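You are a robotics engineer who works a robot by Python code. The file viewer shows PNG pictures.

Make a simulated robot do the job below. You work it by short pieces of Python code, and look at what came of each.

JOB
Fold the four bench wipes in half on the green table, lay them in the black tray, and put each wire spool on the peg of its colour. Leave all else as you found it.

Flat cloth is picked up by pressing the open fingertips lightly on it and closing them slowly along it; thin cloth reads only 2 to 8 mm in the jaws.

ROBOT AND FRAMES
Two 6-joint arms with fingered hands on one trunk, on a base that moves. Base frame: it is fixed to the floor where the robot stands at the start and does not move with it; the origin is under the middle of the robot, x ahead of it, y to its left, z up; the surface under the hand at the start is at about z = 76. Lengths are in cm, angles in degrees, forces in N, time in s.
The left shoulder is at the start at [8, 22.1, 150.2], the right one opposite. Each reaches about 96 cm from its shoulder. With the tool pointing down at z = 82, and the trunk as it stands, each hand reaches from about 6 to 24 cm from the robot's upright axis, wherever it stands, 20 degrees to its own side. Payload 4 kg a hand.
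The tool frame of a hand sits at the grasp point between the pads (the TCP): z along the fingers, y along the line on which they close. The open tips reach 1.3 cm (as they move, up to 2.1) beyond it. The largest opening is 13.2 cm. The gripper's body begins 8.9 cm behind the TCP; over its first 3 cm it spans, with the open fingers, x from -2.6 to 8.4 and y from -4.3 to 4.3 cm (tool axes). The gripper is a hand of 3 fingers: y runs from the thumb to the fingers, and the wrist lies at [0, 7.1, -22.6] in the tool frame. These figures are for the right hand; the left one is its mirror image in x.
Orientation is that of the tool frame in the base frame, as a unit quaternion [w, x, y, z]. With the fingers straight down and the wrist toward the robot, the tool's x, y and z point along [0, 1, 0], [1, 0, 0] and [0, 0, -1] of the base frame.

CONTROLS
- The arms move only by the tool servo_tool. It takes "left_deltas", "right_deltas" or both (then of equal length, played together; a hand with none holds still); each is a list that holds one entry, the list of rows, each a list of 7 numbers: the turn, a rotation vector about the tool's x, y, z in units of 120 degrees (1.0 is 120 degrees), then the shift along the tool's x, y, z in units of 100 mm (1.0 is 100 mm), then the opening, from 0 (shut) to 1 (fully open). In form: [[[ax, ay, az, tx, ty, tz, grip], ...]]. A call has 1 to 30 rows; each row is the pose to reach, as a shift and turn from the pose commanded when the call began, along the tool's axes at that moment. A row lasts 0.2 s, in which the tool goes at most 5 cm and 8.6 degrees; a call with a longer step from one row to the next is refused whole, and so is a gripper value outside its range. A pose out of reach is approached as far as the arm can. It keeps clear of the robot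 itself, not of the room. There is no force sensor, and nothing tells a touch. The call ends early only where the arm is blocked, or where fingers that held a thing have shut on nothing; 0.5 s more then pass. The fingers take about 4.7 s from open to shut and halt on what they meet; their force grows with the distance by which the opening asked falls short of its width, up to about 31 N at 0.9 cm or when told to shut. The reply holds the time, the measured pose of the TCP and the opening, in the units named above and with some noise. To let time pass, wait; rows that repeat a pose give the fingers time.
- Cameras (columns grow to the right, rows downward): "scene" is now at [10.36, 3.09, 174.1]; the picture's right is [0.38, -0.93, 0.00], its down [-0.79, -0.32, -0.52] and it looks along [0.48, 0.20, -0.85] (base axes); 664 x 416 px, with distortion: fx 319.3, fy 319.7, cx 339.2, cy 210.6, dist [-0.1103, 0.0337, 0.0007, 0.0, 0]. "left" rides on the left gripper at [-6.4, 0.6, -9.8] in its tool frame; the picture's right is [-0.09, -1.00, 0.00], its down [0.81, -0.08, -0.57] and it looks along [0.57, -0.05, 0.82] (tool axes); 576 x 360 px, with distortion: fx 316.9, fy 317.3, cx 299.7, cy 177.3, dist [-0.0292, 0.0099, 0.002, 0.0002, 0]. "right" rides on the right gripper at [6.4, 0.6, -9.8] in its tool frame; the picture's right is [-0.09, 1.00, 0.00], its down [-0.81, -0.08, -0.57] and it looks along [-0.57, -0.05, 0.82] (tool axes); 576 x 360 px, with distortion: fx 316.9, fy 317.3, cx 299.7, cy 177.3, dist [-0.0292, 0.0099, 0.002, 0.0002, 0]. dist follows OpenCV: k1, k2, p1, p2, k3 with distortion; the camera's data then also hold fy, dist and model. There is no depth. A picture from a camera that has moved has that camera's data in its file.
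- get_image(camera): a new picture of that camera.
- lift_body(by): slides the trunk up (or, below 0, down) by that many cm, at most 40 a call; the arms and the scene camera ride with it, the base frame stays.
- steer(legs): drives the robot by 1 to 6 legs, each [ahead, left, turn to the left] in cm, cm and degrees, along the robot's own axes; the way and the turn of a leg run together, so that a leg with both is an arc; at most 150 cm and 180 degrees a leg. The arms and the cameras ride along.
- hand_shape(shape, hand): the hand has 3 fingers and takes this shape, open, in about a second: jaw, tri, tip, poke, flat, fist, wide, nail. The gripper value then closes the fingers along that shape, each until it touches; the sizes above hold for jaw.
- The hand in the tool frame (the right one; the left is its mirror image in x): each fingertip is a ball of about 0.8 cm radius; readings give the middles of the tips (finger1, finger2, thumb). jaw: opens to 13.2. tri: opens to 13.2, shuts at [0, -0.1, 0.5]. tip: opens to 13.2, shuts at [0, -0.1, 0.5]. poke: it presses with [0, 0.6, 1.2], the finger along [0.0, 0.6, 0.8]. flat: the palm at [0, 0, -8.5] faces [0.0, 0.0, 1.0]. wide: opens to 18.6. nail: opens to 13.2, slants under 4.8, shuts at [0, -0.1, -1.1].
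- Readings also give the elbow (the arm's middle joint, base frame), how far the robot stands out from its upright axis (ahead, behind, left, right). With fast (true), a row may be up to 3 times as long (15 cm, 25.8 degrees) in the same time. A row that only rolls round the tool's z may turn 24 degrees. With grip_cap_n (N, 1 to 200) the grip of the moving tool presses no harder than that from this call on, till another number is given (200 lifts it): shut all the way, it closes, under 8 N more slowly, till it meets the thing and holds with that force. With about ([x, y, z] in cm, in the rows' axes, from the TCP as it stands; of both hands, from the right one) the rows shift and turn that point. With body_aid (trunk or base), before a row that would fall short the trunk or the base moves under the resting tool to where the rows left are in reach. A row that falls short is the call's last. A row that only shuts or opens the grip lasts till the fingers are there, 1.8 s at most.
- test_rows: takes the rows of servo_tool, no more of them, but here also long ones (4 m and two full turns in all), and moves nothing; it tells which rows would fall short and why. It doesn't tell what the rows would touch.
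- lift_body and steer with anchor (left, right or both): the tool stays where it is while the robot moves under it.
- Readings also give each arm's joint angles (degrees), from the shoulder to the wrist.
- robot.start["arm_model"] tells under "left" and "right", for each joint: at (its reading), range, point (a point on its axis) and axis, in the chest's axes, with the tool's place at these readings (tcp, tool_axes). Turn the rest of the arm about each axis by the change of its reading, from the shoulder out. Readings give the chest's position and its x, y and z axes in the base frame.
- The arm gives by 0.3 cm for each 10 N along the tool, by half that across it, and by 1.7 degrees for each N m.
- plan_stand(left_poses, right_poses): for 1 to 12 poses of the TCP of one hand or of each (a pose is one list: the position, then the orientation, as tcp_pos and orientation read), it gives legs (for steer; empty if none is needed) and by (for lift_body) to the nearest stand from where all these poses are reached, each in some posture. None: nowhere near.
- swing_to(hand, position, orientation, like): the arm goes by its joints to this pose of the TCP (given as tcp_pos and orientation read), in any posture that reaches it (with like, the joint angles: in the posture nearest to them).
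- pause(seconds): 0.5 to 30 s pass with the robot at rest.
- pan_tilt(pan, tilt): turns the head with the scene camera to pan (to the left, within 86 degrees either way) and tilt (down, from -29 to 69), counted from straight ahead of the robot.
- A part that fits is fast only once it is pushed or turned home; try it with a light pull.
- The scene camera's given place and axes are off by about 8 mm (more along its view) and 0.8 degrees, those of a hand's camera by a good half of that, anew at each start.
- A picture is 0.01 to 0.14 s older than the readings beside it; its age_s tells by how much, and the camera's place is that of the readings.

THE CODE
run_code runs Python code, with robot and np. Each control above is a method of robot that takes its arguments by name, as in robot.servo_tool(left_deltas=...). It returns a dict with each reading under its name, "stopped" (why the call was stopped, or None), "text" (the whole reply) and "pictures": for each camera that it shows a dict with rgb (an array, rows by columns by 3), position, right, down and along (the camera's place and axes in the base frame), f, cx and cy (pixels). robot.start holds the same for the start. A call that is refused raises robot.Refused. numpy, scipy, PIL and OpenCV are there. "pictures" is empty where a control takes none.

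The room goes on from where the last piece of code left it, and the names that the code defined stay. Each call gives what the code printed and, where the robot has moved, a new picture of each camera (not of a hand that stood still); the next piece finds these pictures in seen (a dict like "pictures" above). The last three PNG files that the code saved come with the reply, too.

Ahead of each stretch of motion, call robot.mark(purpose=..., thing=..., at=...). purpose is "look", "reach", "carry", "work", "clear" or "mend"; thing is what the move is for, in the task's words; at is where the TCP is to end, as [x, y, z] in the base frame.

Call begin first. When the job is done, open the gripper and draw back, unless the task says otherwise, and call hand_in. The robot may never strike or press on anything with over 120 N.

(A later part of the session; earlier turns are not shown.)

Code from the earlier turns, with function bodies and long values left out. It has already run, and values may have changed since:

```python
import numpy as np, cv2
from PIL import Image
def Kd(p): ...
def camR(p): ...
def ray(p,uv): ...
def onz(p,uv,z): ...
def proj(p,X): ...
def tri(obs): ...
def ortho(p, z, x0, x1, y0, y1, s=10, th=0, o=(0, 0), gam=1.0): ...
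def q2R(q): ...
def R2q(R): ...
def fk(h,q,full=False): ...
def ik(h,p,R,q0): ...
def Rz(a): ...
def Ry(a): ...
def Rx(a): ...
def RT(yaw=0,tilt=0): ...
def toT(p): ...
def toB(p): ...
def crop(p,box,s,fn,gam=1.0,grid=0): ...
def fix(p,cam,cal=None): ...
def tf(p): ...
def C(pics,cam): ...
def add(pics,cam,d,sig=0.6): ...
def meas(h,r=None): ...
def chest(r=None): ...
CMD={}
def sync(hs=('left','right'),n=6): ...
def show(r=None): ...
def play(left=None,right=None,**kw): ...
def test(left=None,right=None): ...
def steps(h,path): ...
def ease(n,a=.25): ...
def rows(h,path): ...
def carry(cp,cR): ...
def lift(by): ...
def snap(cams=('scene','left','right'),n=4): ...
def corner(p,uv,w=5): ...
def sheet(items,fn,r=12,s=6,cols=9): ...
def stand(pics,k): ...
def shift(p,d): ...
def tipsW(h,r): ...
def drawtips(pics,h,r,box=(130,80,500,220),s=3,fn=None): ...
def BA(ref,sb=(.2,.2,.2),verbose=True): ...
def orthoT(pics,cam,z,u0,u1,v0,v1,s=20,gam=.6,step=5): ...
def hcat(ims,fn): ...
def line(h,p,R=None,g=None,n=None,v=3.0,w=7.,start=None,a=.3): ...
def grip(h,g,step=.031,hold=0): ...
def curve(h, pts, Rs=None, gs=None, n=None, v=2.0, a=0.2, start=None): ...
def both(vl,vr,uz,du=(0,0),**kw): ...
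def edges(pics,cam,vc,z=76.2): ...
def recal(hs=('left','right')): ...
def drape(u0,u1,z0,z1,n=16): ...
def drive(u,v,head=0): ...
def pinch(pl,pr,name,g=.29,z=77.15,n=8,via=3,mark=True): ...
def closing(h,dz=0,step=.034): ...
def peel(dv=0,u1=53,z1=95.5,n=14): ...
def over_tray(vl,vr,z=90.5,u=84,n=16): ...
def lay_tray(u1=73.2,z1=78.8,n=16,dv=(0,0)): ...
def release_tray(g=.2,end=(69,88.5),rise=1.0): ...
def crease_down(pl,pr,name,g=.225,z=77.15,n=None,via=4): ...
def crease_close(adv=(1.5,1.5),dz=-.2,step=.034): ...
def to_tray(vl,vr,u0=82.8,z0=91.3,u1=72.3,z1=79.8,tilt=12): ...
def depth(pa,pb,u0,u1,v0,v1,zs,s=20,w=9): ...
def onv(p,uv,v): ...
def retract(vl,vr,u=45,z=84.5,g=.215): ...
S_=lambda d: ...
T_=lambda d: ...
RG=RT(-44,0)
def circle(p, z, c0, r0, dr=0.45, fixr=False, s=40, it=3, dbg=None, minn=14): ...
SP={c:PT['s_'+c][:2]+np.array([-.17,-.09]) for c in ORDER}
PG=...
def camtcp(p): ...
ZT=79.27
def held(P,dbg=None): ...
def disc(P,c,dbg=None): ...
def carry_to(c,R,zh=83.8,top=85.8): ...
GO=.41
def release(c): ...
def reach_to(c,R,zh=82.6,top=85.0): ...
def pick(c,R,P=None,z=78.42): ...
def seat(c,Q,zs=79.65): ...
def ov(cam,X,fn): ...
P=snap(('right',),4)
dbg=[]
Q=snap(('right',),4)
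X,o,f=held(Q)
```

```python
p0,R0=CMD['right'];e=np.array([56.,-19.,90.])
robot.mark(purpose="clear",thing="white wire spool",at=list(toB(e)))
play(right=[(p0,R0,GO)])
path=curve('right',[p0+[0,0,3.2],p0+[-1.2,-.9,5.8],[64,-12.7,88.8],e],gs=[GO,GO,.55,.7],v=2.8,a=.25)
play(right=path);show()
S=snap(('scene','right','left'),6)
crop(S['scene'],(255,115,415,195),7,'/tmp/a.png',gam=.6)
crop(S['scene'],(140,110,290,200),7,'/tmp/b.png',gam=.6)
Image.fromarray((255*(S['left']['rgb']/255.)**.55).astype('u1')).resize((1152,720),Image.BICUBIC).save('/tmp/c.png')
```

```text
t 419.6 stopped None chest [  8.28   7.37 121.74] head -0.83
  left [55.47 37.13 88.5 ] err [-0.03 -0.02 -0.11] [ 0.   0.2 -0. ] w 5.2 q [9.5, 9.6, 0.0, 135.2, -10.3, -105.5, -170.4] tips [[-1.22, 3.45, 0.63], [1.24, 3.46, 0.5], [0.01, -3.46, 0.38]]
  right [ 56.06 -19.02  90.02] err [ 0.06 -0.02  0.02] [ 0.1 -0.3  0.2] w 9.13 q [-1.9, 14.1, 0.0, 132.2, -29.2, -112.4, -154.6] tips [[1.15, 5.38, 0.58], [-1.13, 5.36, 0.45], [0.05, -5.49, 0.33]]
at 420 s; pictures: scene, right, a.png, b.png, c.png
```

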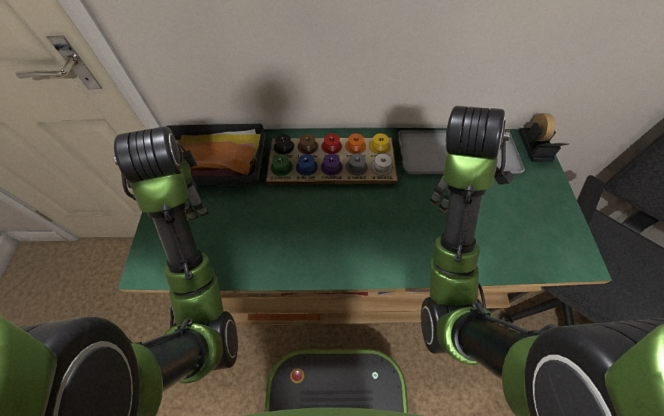

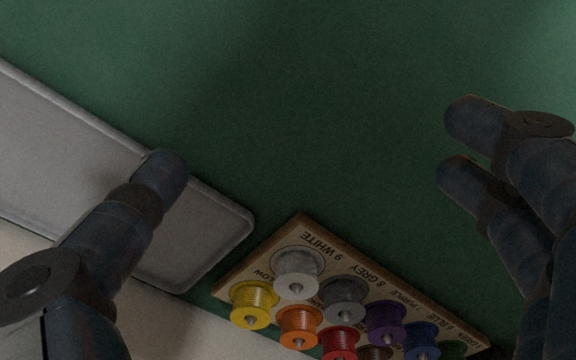

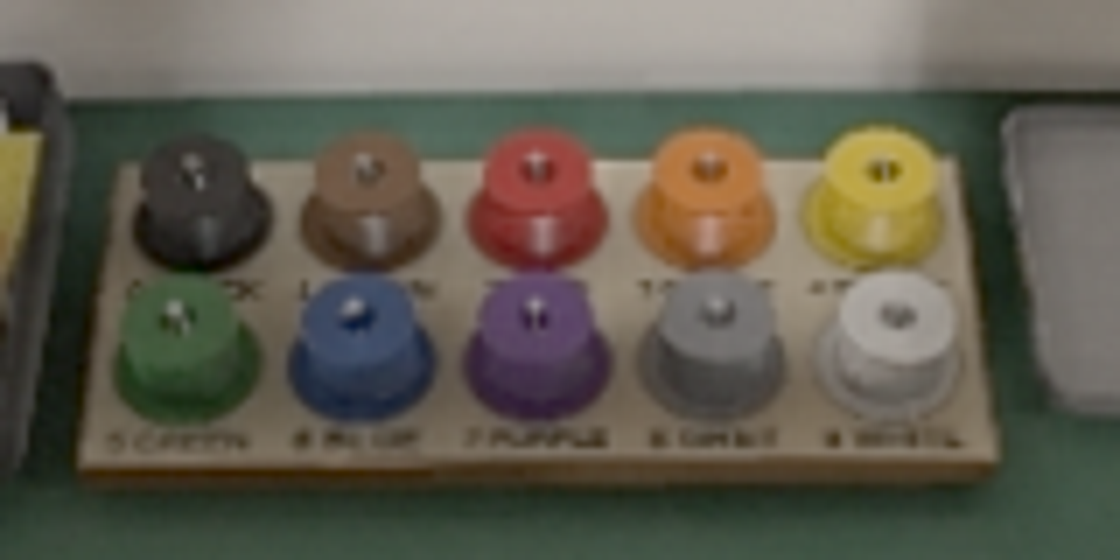

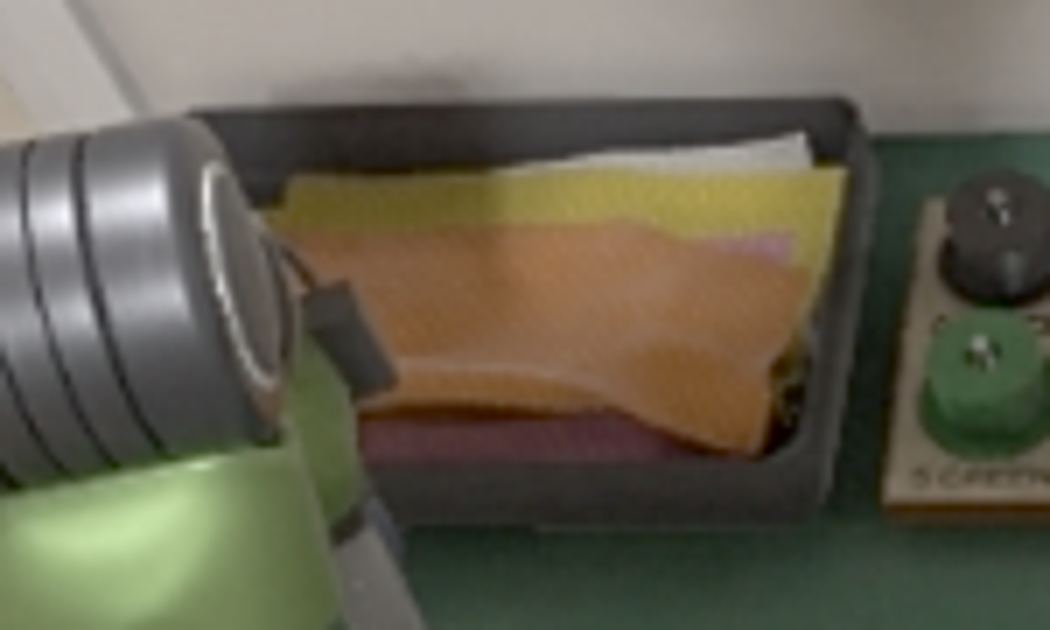

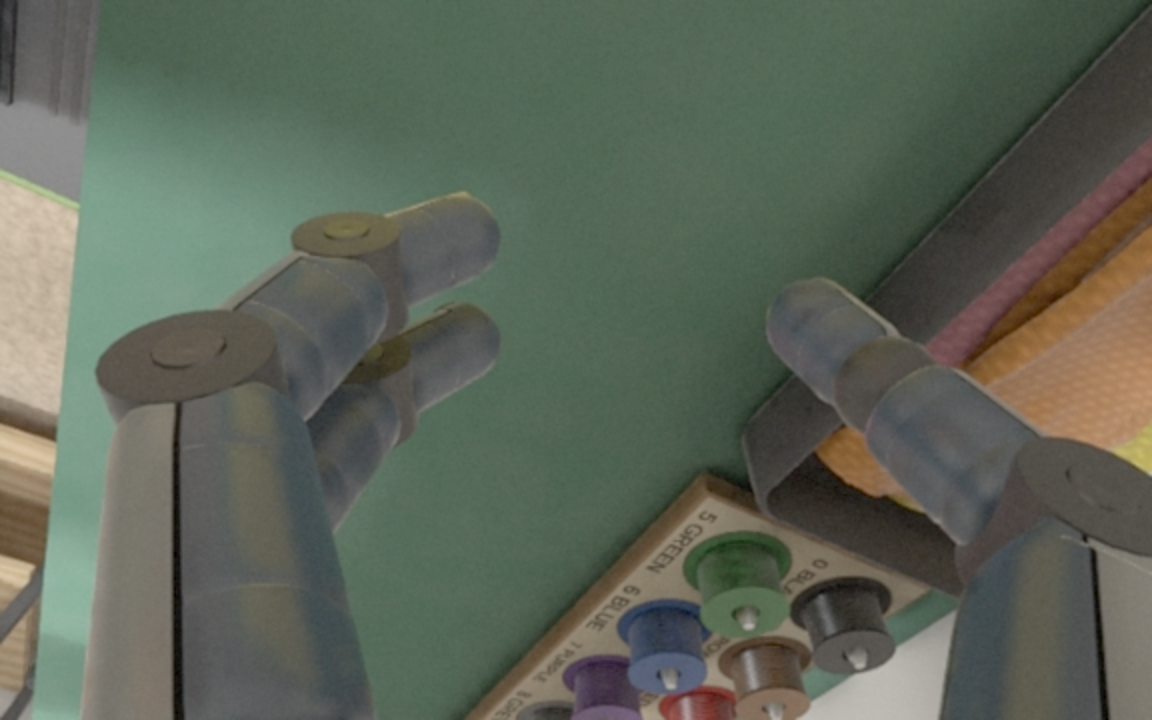

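Request:
hand_in()

```text
Handed in.
```

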